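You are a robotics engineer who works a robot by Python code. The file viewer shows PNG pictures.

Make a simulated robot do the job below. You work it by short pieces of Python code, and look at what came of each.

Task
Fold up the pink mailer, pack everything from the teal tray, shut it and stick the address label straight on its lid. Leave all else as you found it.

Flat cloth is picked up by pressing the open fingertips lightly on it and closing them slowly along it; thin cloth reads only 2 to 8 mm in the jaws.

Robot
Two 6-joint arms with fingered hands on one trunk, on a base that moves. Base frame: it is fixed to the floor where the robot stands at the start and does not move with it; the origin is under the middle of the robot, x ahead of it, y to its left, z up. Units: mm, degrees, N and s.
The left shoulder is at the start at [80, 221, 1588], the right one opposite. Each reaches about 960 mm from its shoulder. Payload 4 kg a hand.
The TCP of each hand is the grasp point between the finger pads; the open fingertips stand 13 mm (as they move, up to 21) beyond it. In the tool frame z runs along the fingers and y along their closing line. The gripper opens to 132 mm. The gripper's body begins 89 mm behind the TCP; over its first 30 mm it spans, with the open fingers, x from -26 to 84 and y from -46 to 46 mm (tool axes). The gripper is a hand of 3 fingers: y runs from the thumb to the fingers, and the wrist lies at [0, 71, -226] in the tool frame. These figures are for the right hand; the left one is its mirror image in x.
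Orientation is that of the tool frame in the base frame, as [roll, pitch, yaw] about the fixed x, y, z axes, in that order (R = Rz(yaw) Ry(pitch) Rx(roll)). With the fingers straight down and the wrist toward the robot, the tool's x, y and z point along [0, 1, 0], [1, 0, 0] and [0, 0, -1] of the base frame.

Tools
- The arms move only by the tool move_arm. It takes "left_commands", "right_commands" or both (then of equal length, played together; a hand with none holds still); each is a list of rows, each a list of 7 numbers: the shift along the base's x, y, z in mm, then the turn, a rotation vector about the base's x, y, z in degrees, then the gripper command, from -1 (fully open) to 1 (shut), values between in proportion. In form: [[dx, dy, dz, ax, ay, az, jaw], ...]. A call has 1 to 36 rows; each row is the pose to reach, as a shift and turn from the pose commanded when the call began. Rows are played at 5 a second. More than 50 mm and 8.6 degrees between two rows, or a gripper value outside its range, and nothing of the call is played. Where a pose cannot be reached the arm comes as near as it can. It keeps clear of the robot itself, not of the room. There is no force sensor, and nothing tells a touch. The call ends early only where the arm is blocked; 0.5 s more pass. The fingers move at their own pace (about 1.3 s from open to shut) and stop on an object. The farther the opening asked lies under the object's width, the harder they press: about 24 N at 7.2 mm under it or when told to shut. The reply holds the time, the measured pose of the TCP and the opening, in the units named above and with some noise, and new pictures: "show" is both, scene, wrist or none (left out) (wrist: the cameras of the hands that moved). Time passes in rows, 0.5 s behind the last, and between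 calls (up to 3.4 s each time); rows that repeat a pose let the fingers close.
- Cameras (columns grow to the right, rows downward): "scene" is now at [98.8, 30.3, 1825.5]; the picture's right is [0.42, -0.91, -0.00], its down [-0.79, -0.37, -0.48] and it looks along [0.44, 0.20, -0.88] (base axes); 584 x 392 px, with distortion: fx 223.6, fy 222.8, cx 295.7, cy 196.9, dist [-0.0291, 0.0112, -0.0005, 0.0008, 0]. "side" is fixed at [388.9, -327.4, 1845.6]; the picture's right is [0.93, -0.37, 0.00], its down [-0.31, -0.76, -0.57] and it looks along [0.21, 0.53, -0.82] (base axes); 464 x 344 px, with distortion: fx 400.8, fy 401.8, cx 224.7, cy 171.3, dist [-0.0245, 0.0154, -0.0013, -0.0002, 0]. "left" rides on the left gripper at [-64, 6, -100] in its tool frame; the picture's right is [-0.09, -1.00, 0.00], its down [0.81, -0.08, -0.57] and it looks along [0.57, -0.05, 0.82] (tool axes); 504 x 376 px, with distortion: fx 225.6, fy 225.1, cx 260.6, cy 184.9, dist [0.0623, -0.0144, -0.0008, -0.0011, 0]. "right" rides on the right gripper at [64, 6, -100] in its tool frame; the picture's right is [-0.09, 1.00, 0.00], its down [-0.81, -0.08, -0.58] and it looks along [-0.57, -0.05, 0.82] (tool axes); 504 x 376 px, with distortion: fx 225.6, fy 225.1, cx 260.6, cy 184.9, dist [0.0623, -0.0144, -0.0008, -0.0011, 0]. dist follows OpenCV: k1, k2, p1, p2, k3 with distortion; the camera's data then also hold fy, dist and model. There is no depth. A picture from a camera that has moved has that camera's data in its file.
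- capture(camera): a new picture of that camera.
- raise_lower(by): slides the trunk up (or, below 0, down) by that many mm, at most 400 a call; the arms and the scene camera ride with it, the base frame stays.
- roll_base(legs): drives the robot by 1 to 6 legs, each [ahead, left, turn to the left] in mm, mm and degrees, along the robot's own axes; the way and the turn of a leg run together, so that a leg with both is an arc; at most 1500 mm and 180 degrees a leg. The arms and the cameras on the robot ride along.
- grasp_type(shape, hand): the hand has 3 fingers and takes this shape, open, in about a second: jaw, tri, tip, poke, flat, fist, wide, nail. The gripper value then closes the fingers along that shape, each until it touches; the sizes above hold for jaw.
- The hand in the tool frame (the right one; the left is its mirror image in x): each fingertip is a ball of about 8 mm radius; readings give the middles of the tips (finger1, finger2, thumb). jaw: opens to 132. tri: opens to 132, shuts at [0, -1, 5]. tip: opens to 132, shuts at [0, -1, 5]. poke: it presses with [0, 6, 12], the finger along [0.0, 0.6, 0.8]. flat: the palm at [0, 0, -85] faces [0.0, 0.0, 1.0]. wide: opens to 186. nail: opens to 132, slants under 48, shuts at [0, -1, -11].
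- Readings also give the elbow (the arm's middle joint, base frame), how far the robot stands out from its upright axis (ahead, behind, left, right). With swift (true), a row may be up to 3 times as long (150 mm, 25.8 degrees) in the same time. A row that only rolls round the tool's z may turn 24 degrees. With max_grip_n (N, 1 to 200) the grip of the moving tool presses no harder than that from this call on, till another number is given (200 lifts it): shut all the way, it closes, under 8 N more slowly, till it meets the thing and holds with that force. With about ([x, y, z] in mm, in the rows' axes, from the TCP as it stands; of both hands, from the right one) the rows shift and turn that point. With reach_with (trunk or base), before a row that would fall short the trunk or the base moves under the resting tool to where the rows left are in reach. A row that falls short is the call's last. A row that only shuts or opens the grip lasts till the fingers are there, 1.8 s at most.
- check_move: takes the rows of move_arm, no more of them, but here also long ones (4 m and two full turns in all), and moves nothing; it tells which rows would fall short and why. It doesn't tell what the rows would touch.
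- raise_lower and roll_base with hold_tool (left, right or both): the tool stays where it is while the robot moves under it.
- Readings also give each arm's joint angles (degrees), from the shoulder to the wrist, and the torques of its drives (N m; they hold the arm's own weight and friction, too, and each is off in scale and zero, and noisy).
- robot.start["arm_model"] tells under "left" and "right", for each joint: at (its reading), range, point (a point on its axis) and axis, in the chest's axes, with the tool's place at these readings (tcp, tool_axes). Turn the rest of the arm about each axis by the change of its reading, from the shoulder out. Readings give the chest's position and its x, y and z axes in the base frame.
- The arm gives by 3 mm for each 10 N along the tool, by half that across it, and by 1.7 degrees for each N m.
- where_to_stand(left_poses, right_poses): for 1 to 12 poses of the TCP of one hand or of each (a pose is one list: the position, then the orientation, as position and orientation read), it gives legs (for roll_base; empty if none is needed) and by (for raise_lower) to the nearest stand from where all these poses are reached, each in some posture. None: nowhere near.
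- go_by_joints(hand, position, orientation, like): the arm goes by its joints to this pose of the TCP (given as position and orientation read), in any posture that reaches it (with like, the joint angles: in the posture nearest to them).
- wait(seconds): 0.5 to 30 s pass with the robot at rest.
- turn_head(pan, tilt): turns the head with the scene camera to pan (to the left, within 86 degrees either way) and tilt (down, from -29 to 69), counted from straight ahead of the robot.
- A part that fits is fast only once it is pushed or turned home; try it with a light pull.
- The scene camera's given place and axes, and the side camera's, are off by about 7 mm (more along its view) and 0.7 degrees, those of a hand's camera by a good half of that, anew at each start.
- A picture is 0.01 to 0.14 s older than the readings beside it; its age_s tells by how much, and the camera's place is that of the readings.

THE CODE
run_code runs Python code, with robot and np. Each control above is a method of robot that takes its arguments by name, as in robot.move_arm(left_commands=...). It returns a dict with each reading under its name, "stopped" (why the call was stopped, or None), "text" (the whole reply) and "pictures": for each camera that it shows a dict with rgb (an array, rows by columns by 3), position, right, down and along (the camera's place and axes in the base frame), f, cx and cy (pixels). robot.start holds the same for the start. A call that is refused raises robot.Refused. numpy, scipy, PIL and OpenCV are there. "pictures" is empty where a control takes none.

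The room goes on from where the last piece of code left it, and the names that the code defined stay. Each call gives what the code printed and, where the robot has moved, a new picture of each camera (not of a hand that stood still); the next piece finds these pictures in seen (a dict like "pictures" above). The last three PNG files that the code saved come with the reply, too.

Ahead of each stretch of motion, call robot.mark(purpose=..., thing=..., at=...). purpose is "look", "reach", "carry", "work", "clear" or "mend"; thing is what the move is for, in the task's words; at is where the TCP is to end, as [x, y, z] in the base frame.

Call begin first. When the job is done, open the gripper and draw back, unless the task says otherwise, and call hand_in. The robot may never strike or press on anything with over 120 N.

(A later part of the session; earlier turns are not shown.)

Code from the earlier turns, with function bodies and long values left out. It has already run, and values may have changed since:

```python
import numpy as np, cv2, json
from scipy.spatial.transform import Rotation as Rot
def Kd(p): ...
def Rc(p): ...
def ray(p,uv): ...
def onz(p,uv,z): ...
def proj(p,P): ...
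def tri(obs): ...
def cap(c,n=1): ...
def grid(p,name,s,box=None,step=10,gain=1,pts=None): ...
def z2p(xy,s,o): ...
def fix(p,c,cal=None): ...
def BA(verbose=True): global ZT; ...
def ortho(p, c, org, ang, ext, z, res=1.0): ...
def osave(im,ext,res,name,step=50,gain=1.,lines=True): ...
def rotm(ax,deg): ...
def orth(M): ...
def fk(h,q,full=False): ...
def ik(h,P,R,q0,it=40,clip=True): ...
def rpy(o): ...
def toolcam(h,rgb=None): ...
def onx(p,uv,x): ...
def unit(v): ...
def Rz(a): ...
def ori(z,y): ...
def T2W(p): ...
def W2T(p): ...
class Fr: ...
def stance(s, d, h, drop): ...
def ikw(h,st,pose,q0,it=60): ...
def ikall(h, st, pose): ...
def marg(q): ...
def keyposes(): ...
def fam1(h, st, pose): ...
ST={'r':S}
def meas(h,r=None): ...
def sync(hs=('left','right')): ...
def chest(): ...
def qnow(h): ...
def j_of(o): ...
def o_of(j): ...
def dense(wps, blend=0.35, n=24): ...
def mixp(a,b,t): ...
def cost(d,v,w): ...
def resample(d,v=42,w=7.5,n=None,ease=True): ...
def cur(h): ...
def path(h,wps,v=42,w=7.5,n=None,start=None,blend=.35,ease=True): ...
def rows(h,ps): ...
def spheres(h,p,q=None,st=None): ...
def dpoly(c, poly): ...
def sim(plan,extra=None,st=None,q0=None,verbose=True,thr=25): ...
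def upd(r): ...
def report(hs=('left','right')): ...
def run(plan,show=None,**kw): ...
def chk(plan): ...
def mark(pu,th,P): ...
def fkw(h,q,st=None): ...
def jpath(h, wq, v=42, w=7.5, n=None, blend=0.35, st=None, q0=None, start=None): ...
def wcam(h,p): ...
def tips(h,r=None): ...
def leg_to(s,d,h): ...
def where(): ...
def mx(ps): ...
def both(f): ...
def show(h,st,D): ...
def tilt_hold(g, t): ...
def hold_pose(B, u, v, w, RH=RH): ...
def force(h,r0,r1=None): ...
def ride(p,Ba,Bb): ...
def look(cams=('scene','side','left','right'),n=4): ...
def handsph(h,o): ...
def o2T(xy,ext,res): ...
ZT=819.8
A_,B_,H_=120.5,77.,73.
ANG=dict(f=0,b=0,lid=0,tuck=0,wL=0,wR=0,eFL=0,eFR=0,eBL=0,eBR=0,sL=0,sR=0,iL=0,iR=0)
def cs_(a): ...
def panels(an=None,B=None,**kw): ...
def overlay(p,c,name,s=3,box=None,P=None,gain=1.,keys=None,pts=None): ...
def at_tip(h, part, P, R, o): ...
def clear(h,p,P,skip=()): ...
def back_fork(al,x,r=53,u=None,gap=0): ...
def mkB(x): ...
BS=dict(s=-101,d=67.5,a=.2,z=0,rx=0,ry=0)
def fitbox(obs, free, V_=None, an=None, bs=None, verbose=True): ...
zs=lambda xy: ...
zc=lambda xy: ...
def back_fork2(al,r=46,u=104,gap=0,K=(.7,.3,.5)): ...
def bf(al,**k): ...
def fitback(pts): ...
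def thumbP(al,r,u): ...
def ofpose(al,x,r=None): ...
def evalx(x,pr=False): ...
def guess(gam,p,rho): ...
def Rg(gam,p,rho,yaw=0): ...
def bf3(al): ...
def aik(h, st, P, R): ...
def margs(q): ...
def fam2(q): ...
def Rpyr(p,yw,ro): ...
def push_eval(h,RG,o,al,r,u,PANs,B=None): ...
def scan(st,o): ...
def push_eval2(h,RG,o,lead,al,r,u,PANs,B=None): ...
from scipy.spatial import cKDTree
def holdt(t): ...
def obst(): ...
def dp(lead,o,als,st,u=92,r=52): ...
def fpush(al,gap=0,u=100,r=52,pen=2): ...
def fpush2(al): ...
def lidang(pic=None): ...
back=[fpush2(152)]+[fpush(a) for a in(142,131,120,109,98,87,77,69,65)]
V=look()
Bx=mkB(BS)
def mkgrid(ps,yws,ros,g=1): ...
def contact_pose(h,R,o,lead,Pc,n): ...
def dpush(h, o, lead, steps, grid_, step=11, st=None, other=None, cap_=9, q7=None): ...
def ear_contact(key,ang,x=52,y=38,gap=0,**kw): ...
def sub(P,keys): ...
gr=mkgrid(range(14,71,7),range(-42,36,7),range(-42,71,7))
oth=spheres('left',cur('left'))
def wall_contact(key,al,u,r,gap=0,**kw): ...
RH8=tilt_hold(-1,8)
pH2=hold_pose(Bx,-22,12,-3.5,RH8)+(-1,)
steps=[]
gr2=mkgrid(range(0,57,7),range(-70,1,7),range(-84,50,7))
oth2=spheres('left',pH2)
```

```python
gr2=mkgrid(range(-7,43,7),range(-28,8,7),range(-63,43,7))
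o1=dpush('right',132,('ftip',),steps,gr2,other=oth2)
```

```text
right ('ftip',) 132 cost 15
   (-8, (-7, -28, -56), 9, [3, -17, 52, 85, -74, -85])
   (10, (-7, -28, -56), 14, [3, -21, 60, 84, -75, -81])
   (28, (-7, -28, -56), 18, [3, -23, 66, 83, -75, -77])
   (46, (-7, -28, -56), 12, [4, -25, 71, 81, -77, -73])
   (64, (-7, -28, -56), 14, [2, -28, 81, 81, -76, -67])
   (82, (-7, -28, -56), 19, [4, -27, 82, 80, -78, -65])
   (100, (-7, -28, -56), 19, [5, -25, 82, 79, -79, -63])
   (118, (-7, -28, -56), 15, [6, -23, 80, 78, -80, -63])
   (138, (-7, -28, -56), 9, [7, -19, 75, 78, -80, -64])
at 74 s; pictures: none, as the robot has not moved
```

```python
def epose(h,key,a,pyr,o=0,lead=('ftip','ttip'),gap=0,x=52,y=38,**kw):
    R=Rpyr(*pyr)
    if h=='left': M=np.diag([-1.,1,1]); R=M@R@M
    R=Bx.R@R; Pc,n,P=ear_contact(key,a,x,y,gap,**kw); return (contact_pose(h,R,o,lead,Pc,n),R,j_of(o))
def pyrBR(a): return [np.interp(a,[0,20,40,80,120,150],v) for v in([29,33,33,30,29,29],[7,1,-6,-13,-14,-14],[-26,-22,-20,-14,-8,-7])]
e0=epose('right','eBR',0,pyrBR(0),gap=8); p0=cur('right')
app=path('right',[(p0[0]+Bx.R@[55,4,18],mixp(p0,e0,.45)[1],-.2),(e0[0]+Bx.R@[6,6,-3],e0[1],1),e0],v=22,w=6)
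als=[0,12,26,40,55,70,85,100,114,126,135,140]; arc=[epose('right','eBR',a,pyrBR(a)) for a in als]
q_=sim({'right':app},extra=panels(),thr=14); sim({'right':arc},extra=lambda i:panels(eBR=als[i]),thr=14,q0={'right':q_['right'][-1]}); print(mx([p0]+app+arc),Bx.inv(e0[0]))
```

```text
right 10 rows; ik err 0.0 margin [ 89.  85.  40. 139.  12.  49.] min|q6| 72 maxstep 6 end [  17.   19.   64.   20. -103.  -82.]
    eBR/flink 9@9, eBR/ftip 8@9, eBR/tlink 14@9
    hand-hand (153, 0, 'ttip', 'ftip')
right 12 rows; ik err 0.0 margin [ 90.  57.  46. 142.  11.  90.] min|q6| 87 maxstep 8 end [  3.  -7.  99.  21. -87. -60.]
    base/tlink 13@11, eBR/flink 1@2, eBR/ftip 0@2, eBR/tlink 6@0, eBR/ttip 9@0, iR/tlink 6@1, sR/tlink 9@1, tR/tlink 8@1
    hand-hand (66, 10, 'ttip', 'ftip')
(29, np.float64(5.8)) [179.6 109.1  26.7]
at 74 s; pictures: none, as the robot has not moved
```

```python
mark('reach','pink mailer back right ear',e0[0]); run({'right':app})
mark('work','pink mailer back right ear',arc[-1][0]); run({'right':arc})
V=look(); print(Bx.inv(tips('right')),ST['r']['right_fingertips'])
P=panels(eBR=135)
overlay(V['right'],'right','a.png',2.5,P=P); overlay(V['left'],'left','b.png',2.5,P=P); overlay(V['side'],'side','c.png',4,(180,170,464,344),P=P)
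```

```text
right T [ 87.2 160.7 849. ] err [-1.2 -2.1  2.5] rot 0.1 open 25.1 q [  17.   18.   66.   20. -104.  -82.]
right T [ -9.7  85.5 865.1] err [-3.3 -1.3  2. ] rot 0.4 open 0.0 q [  3.  -8. 100.  22. -87. -60.]
[[79.1 17.4 48.2]
 [85.7 39.2 43.5]
 [85.4 28.  43.4]] [[12.3, 3.3, 2.8], [-10.9, 1.6, 4.2], [-0.2, -1.0, 2.1]]
at 80 s; pictures: scene, right, side, a.png, b.png, c.png
```

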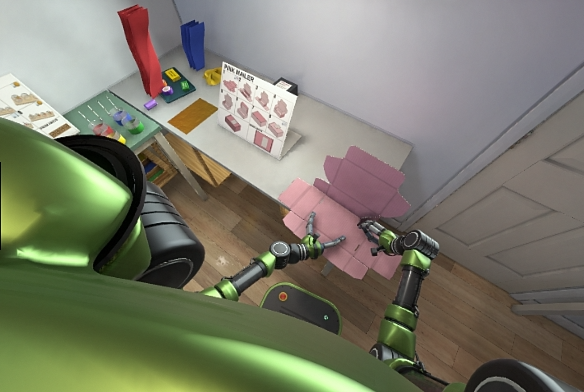

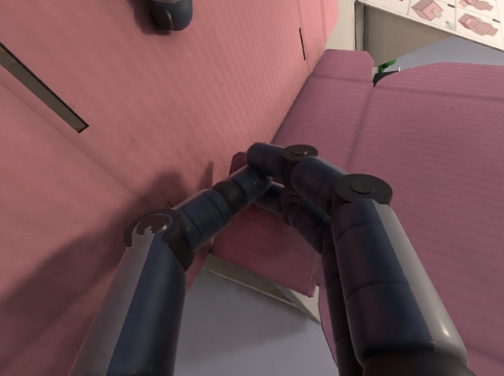

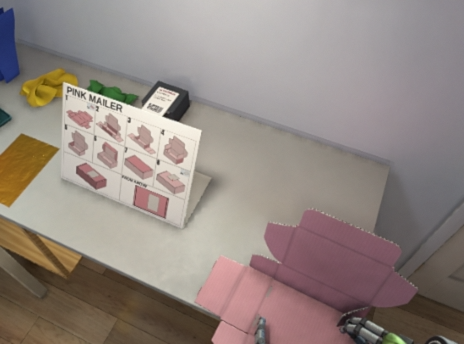

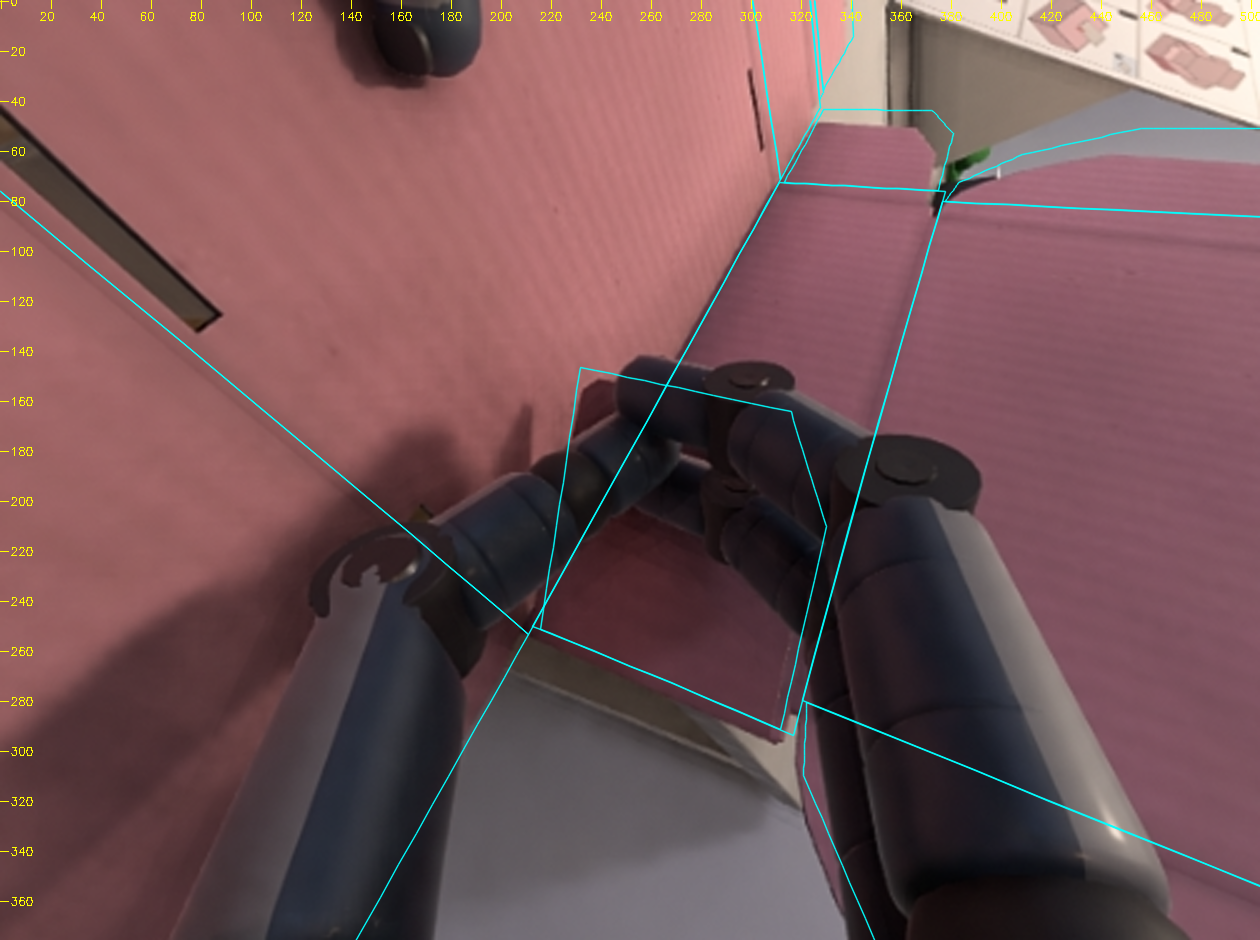

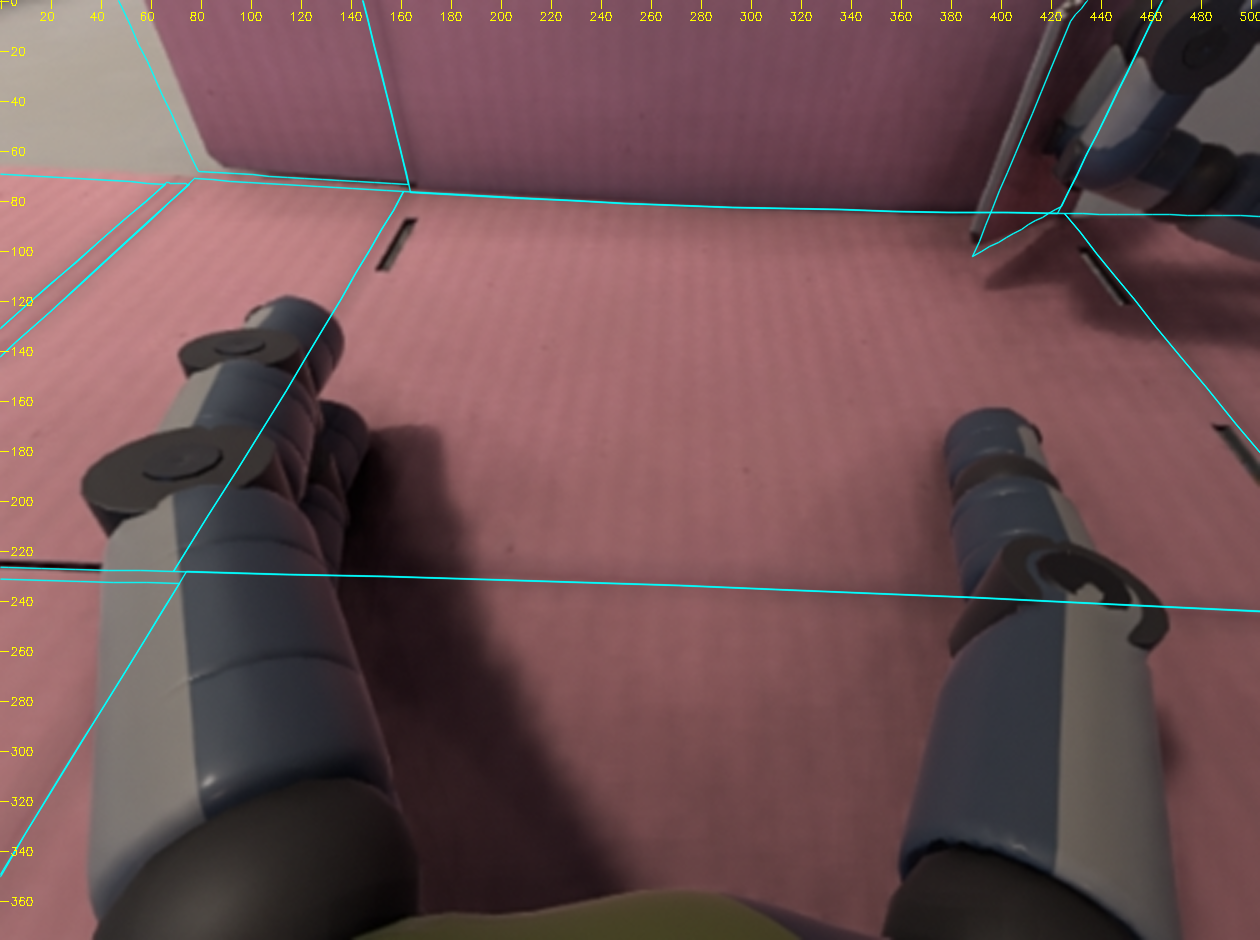

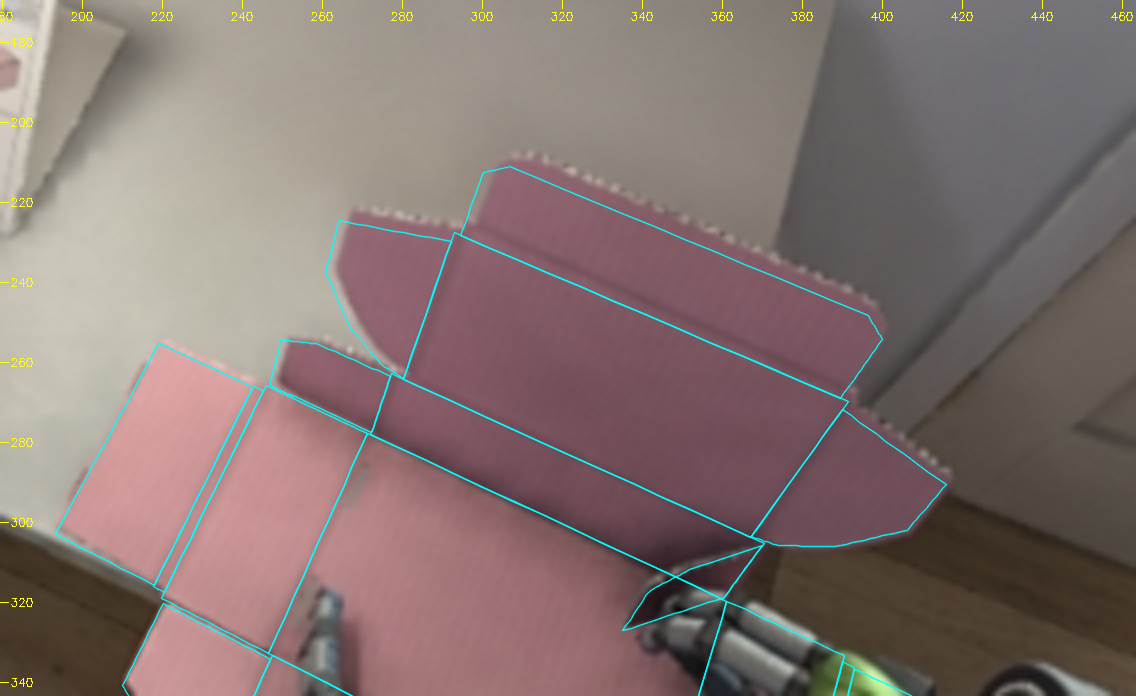

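```python
back=[epose('right','eBR',a,pyrBR(a)) for a in(130,115,98,82,68,58)]
mark('clear','pink mailer back right ear',back[-1][0]); run({'right':back})
V=look(); P=panels(eBR=80)
overlay(V['right'],'right','a.png',2.5,P=P); overlay(V['left'],'left','b.png',2.5,P=P); overlay(V['side'],'side','c.png',4,(180,170,464,344),P=P)
```

```text
right T [ 68.4 104.3 861.5] err [-2.8 -1.9  2.2] rot 0.3 open 0.0 q [  16.   -1.   93.   21. -100.  -69.]
at 82 s; pictures: scene, right, side, a.png, b.png, c.png
```

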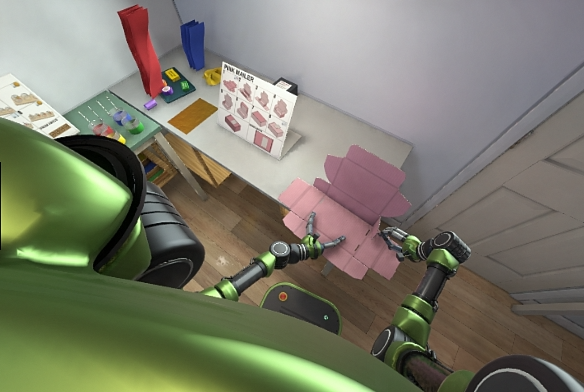

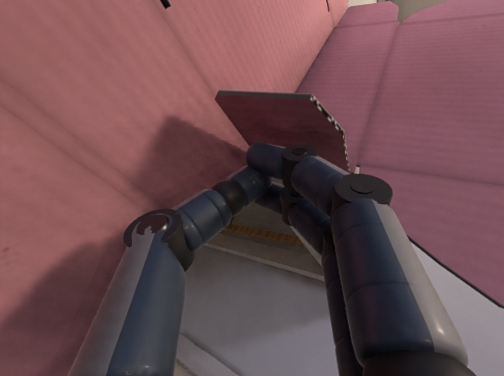

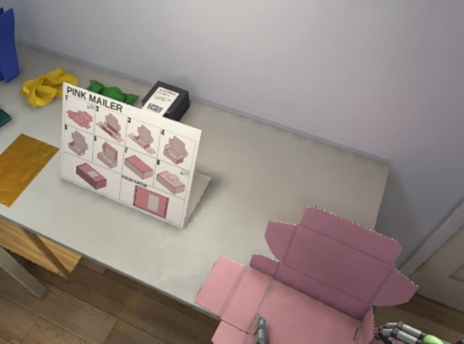

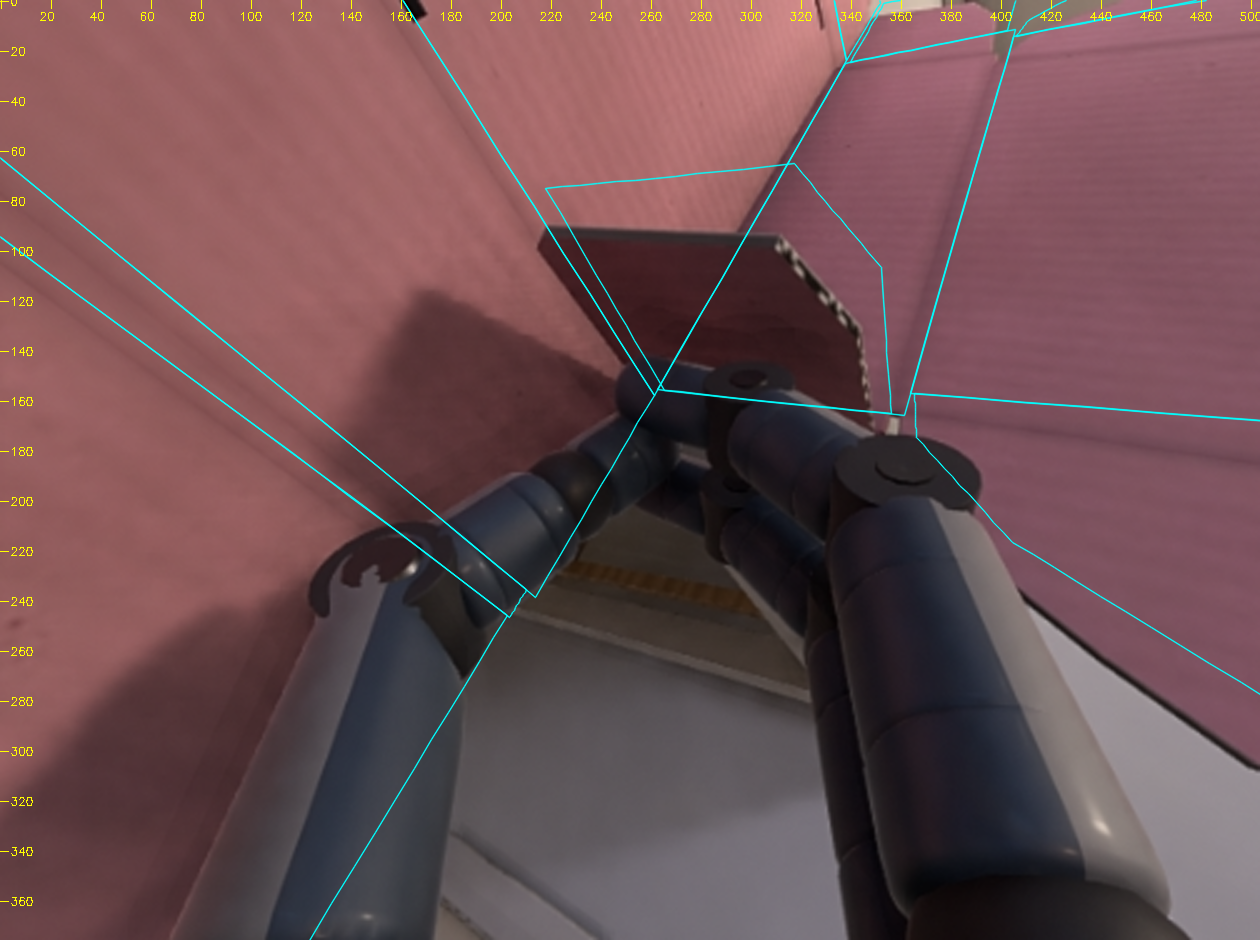

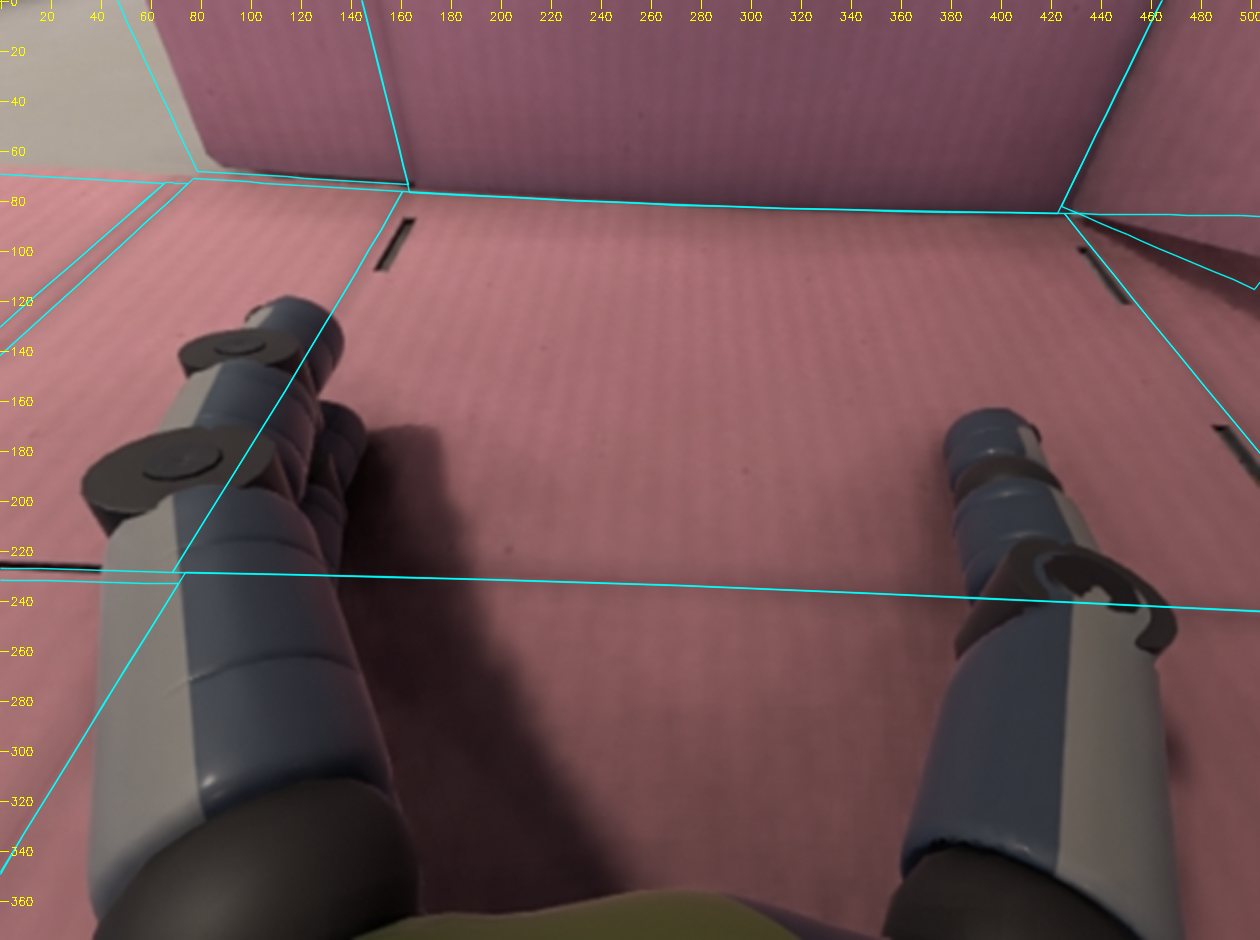

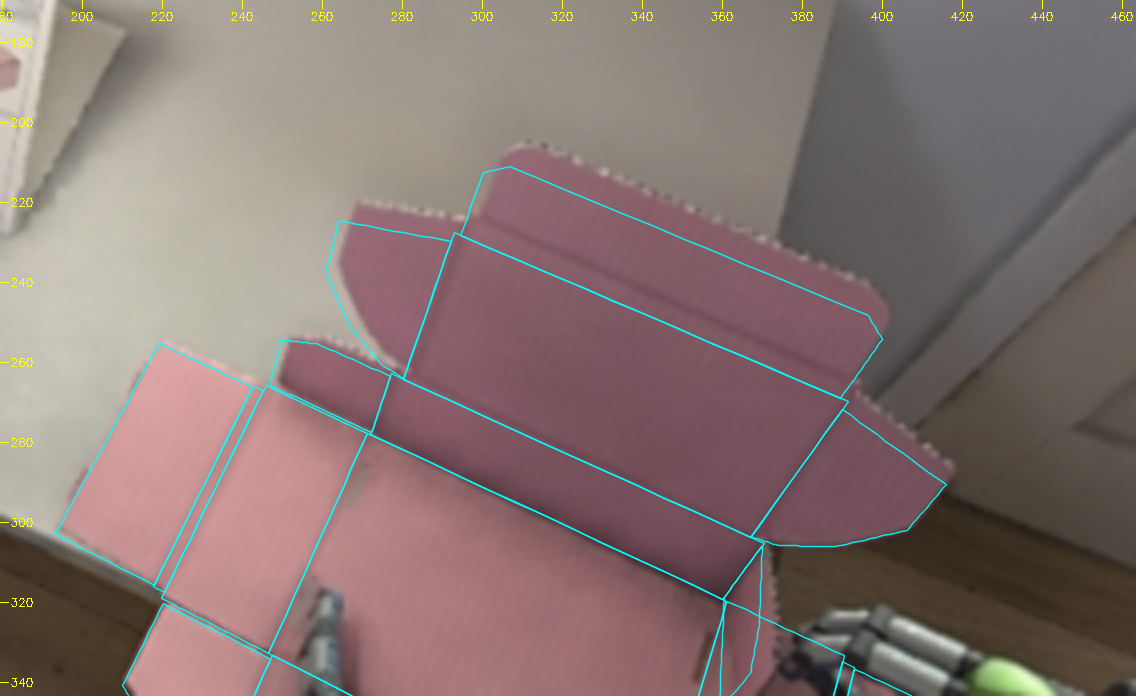

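```python
def fit_now(V_):
    ob=[('side','wL',4,zs((358,202))),('side','wR',4,zs((955,470))),('side','lid',3,zs((478,216))),('side','lid',2,zs((857,384))),('side','iL',2,zs((160,342))),('side','iL',3,zs((58,535))),('side','base',3,zs((371,432))),('side','base',2,zs((722,600))),
    ('right','eBR',1,(214,93)),('right','eBR',2,(312,95)),('right','eBR',3,(342,131)),('right','base',3,(336,26)),('right','b',3,(398,22)),('left','base',3,(162,74)),('left','base',2,(425,85)),('left','base',(0,1),(300,235))]
    return fitbox(ob,['s','d','a','b','eBR'],V_)
an,bs=fit_now(V); ANG.update(an); BS.update(bs); Bx=mkB(BS)
upd(robot.wait(seconds=10)); V2=look()
overlay(V2['side'],'side','a.png',4,(180,170,464,344)); overlay(V2['right'],'right','b.png',2.5)
```

```text
{'s': '-96.6±1.5', 'd': '61.3±1.2', 'a': '-3.1±0.4', 'b': '74.6±0.9', 'eBR': '69.7±2.0'} rms 0.70 max 2.6
at 92 s; pictures: scene, side, a.png, b.png
```

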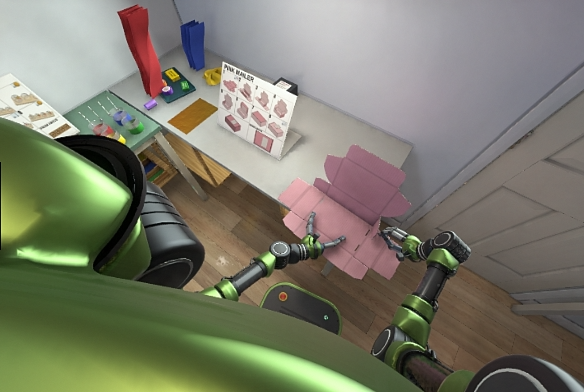

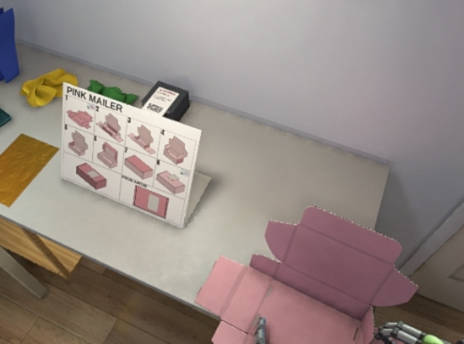

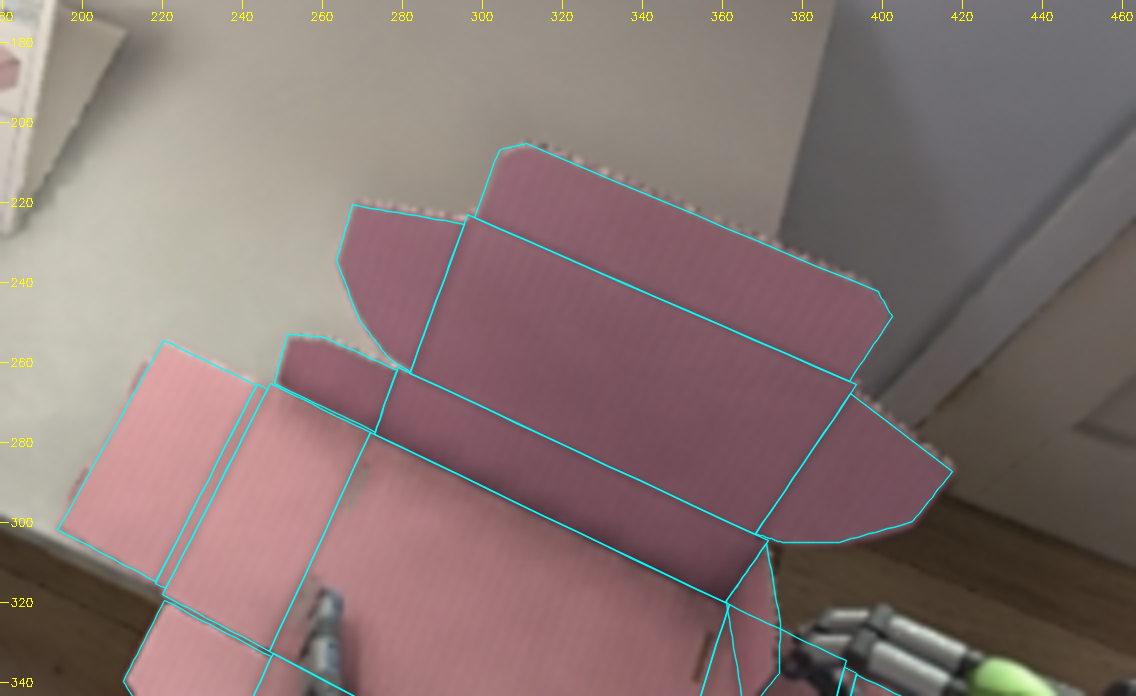

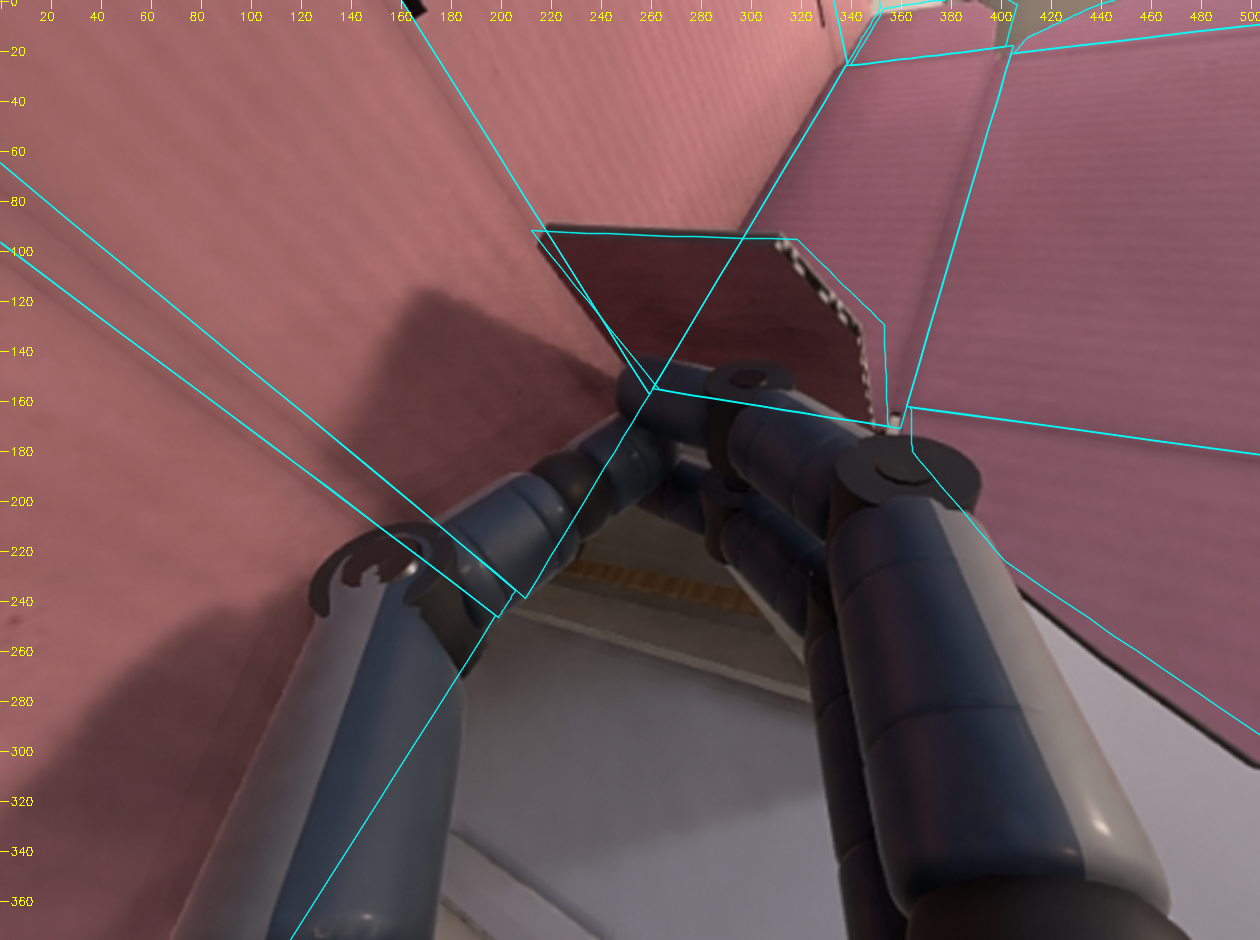

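```python
def wpose(h,key,al,pyr,o=132,lead=('ftip',),u=92,r=60,gap=0,**kw):
    R=Rpyr(*pyr)
    if h=='left': M=np.diag([-1.,1,1]); R=M@R@M
    R=Bx.R@R; Pc,n,P=wall_contact(key,al,u,r,gap,**kw); return (contact_pose(h,R,o,lead,Pc,n),R,j_of(o))
PF=(-6,-28,-54)
pH2=hold_pose(Bx,-22,13,-3.2,RH8)+(-1,); c0=cur('left'); p0=cur('right')
w0=wpose('right','f',0,PF,gap=8); w1=(w0[0]+Bx.R@[128,0,-2],w0[1],-1); w2=(w0[0]+Bx.R@[135,25,62],mixp(p0,w0,.85)[1],-1)
wa=(p0[0]+Bx.R@[40,-45,22],mixp(p0,w0,.3)[1],.3)
pl=both(lambda n:{'right':path('right',[wa,w2,w1+(.25,),w0],v=34,w=7,n=n),'left':path('left',[(c0[0]+[0,0,16],mixp(c0,pH2,.15)[1],-1),(pH2[0]+[0,0,16],mixp(c0,pH2,.9)[1],-1),pH2],v=20,w=6,n=n)})
q_=sim(pl,extra=panels(),thr=14); print([mx([cur(h)]+v) for h,v in pl.items()])
als=[0,8,17,27,38,49,60,71,82,93,104,115,125,133,140]; arc=[wpose('right','f',a,PF) for a in als]
sim({'right':arc,'left':[pH2]*len(arc)},extra=lambda i:panels(f=min(als[i],136)),thr=12,q0={h:q_[h][-1] for h in q_})
chk({'right':pl['right']+arc,'left':pl['left']})
```

```text
right 15 rows; ik err 0.0 margin [44. 46. 49. 77.  6. 73.] min|q6| 71 maxstep 19 end [  0. -18.  53.  87. -71. -85.]
    eBR/flink 14@0, eBR/ftip 12@0, eFR/flink 10@12, eFR/ftip 9@12, eFR/tlink 4@4, eFR/ttip 0@4, f/flink 10@14, f/ftip 8@14, iR/tlink 2@3, iR/ttip 3@3, sR/tlink 4@4, sR/ttip 0@4, tR/tlink 4@3, tR/ttip 2@4
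left 15 rows; ik err 0.0 margin [85. 40. 42. 72. 30. 82.] min|q6| 31 maxstep 17 end [-17.   6.  88.  39. -85.  90.]
    base/flink 1@14, base/ftip -5@14, base/tlink 0@14, base/ttip -6@14, f/flink 10@0, f/tlink 13@0, sL/ftip 13@0, table/flink 2@14, table/ftip -3@14, table/tlink 2@14, table/ttip -4@14, tablefront/flink 8@0, tablefront/tlink 8@0, tablefront/ttip 13@0
    hand-hand (129, 0, 'ttip', 'ftip')
[(33, np.float64(6.7)), (8, np.float64(4.8))]
right 15 rows; ik err 0.0 margin [101.  37.  55.  77.  38.  89.] min|q6| 71 maxstep 8 end [  6. -19.  75.  77. -77. -64.]
    eFR/flink 4@14, f/flink -3@14, f/ftip -4@14
left 15 rows; ik err 0.0 margin [ 90.  72.  59. 125.  30.  82.] min|q6| 85 maxstep 0 end [-17.   6.  88.  39. -85.  90.]
    base/flink 1@0, base/ftip -5@0, base/tlink 0@0, base/ttip -6@0, f/flink 9@14, table/flink 2@0, table/ftip -3@0, table/tlink 2@0, table/ttip -4@0
    hand-hand (51, 14, 'tlink', 'ftip')
every row is in reach
left fingertips at the last pose, as now bent (base frame): [[628.0, -82.0, 827.0], [609.0, -97.0, 823.0], [715.0, -203.0, 823.0]]
right fingertips at the last pose, as now bent (base frame): [[630.0, -281.0, 845.0], [642.0, -276.0, 825.0], [634.0, -280.0, 833.0]]
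at 92 s; pictures: scene, side
```

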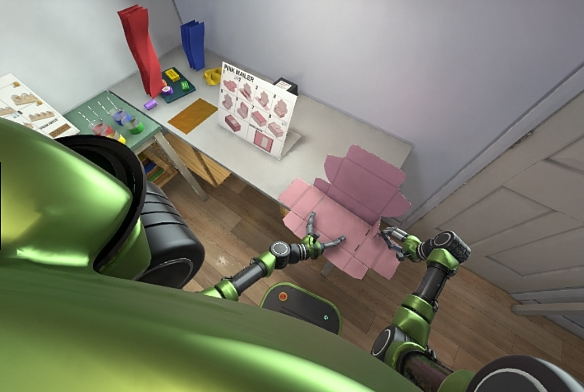

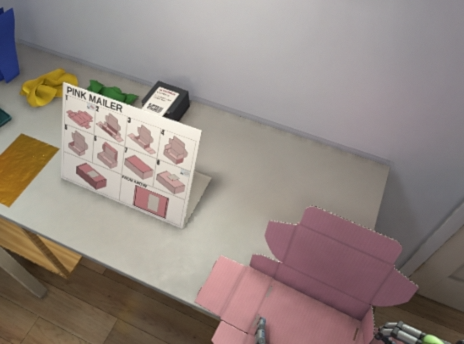

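```python
w2=(w0[0]+Bx.R@[135,30,78],mixp(p0,w0,.85)[1],-.2); wa=(p0[0]+Bx.R@[40,-50,30],mixp(p0,w0,.3)[1],.9); w1=(w0[0]+Bx.R@[128,0,-6],w0[1],-1)
pl=both(lambda n:{'right':path('right',[wa,w2,w1+(.25,),w0],v=30,w=7,n=n),'left':path('left',[(c0[0]+[0,0,16],mixp(c0,pH2,.15)[1],-1),(pH2[0]+[0,0,16],mixp(c0,pH2,.9)[1],-1),pH2],v=20,w=6,n=n)})
q_=sim(pl,extra=panels(),thr=14)
mark('reach','pink mailer front wall',w0[0]); run(pl); print(Bx.inv(tips('right')),Bx.inv(tips('left')))
V=look(n=2); overlay(V['right'],'right','a.png',2.5); overlay(V['scene'],'scene','b.png',7,(265,140,425,290))
```

```text
right 17 rows; ik err 0.0 margin [45. 45. 48. 77.  4. 72.] min|q6| 71 maxstep 17 end [  0. -18.  53.  87. -71. -85.]
    eBR/ftip 13@0, eFR/flink 11@14, eFR/ftip 10@14, eFR/tlink -3@6, eFR/ttip -7@6, f/flink 10@16, f/ftip 8@16, iR/tlink 10@4, sR/ttip 13@5
left 17 rows; ik err 0.0 margin [85. 40. 42. 71. 30. 82.] min|q6| 31 maxstep 15 end [-17.   6.  88.  39. -85.  90.]
    base/flink 1@16, base/ftip -5@16, base/tlink 0@16, base/ttip -6@16, f/flink 10@0, f/tlink 12@0, sL/ftip 13@0, table/flink 2@16, table/ftip -3@16, table/tlink 2@16, table/ttip -4@16, tablefront/flink 8@0, tablefront/tlink 8@0, tablefront/ttip 12@0
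    hand-hand (128, 0, 'ttip', 'ftip')
right T [ -40.7 -128.9  750.3] err [-2.8 -1.9 -0.9] rot 0.3 open 131.1 q [  1. -19.  54.  87. -71. -85.]
left T [-116.7   75.5  834.5] err [ 0.8 -0.9  4.6] rot 0.2 open 131.5 q [-18.   6.  89.  39. -86.  90.]
[[  92.3 -141.   -15.7]
 [  97.1 -127.1  -35.8]
 [  30.2 -236.2 -112.9]] [[-94.8  25.4  12.7]
 [-95.8   1.7   9.2]
 [ 54.7  13.4   9.4]]
at 96 s; pictures: scene, right, left, side, a.png, b.png
```

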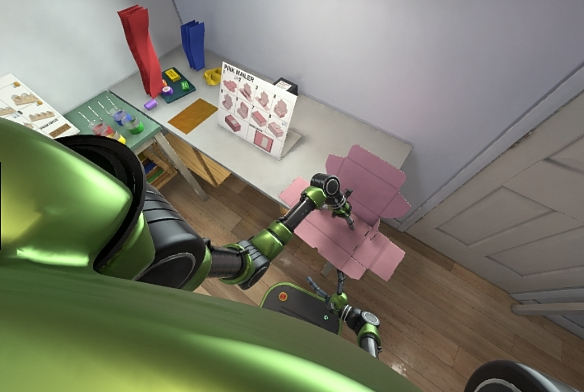

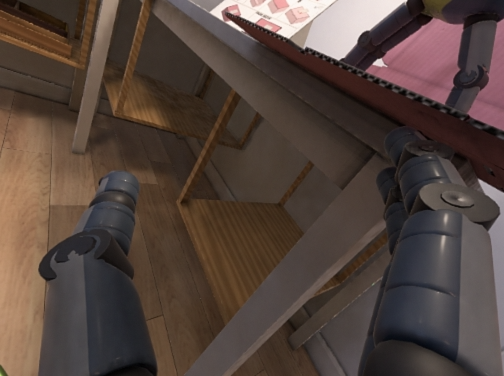

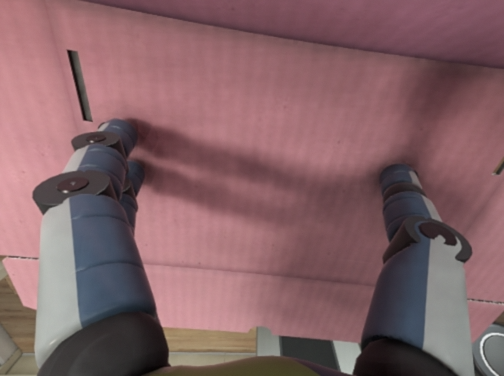

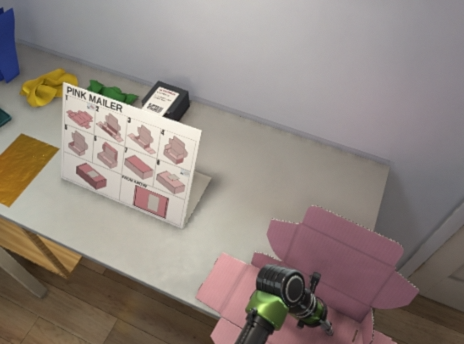

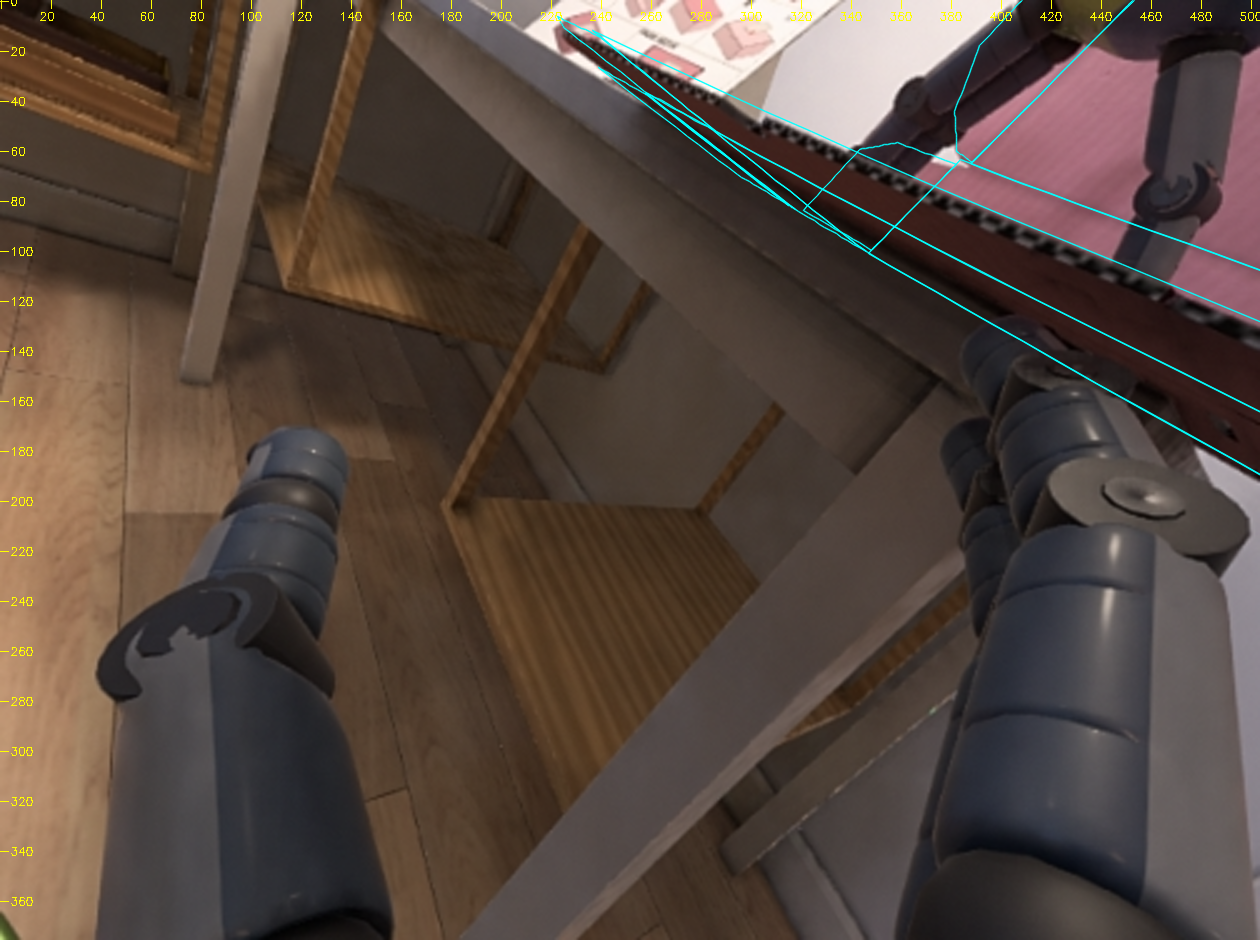

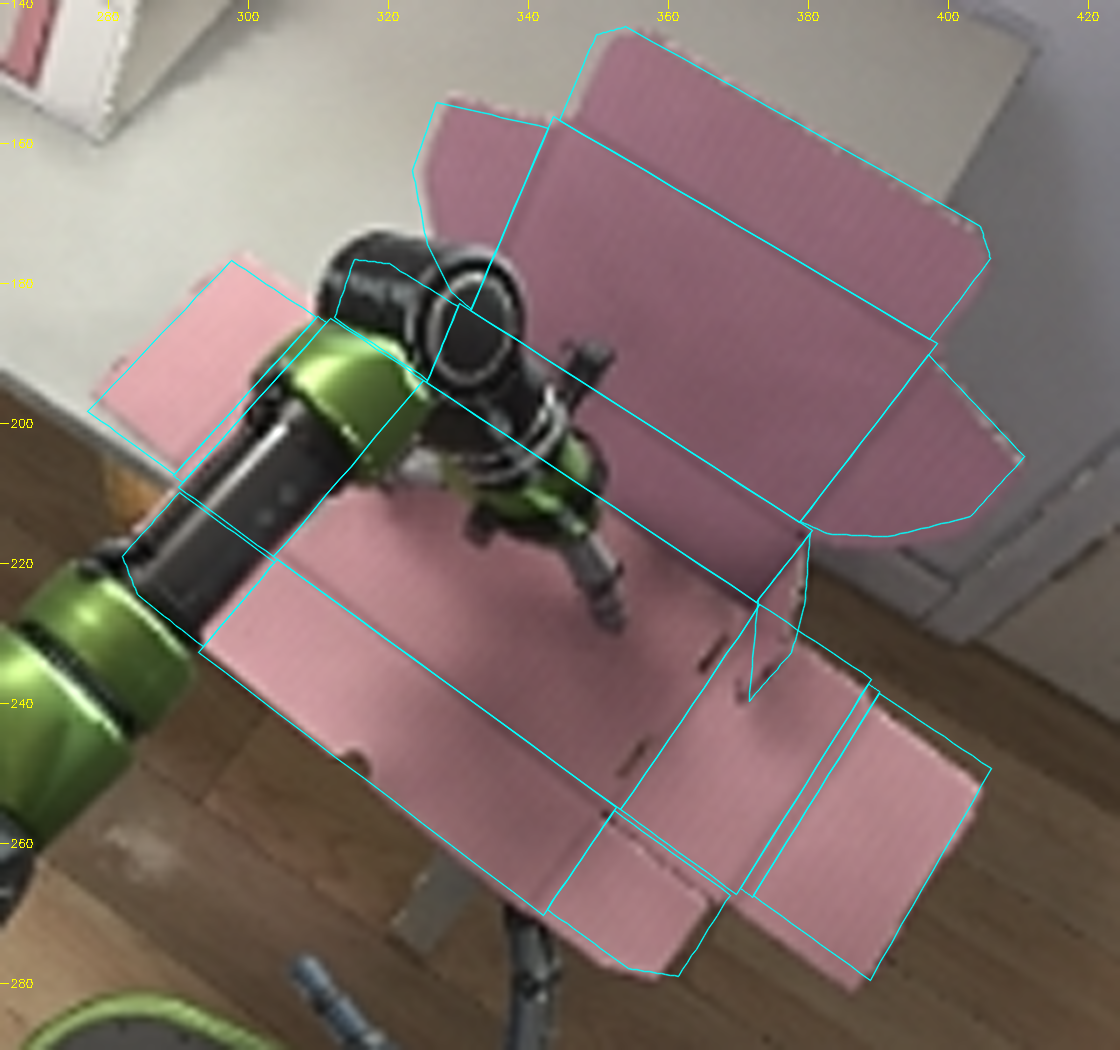

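```python
ob=[('scene','iR',2,zc((985,787))),('scene','iR',3,zc((853,992))),('scene','iL',2,zc((238,255))),('scene','iL',3,zc((90,403))),('scene','base',1,zc((607,815))),('scene','wL',4,zc((447,96))),('scene','wR',4,zc((1030,457))),
('left','base',(0,1),(300,280)),('left','base',(2,3),(350,47)),('left','base',0,(38,258)),('left','f',(2,3),(230,331)),('scene','eFR',1,zc((713,900))),('scene','eFR',2,zc((655,980))),('right','f',(2,3),(400,86))]
an,bs=fitbox(ob,['s','d','a','b','eFR','f'])
ANG.update(an); BS.update(bs); Bx=mkB(BS); overlay(V['left'],'left','a.png',2.5); overlay(V['scene'],'scene','b.png',7,(265,140,425,290)); print(Bx.inv(tips('right')),Bx.inv(tips('left')))
```

```text
{'s': '-100.0±1.5', 'd': '59.9±1.5', 'a': '-5.0±0.4', 'b': '72.2±1.6', 'eFR': '-1.7±8.5', 'f': '-0.7±1.3'} rms 2.98 max 17.1
[[ 100.1 -136.2  -15.7]
 [ 104.5 -122.1  -35.8]
 [  41.3 -233.4 -112.9]] [[-92.4  24.   12.7]
 [-92.5   0.2   9.2]
 [ 57.5  16.9   9.4]]
at 96 s; pictures: a.png, b.png
```

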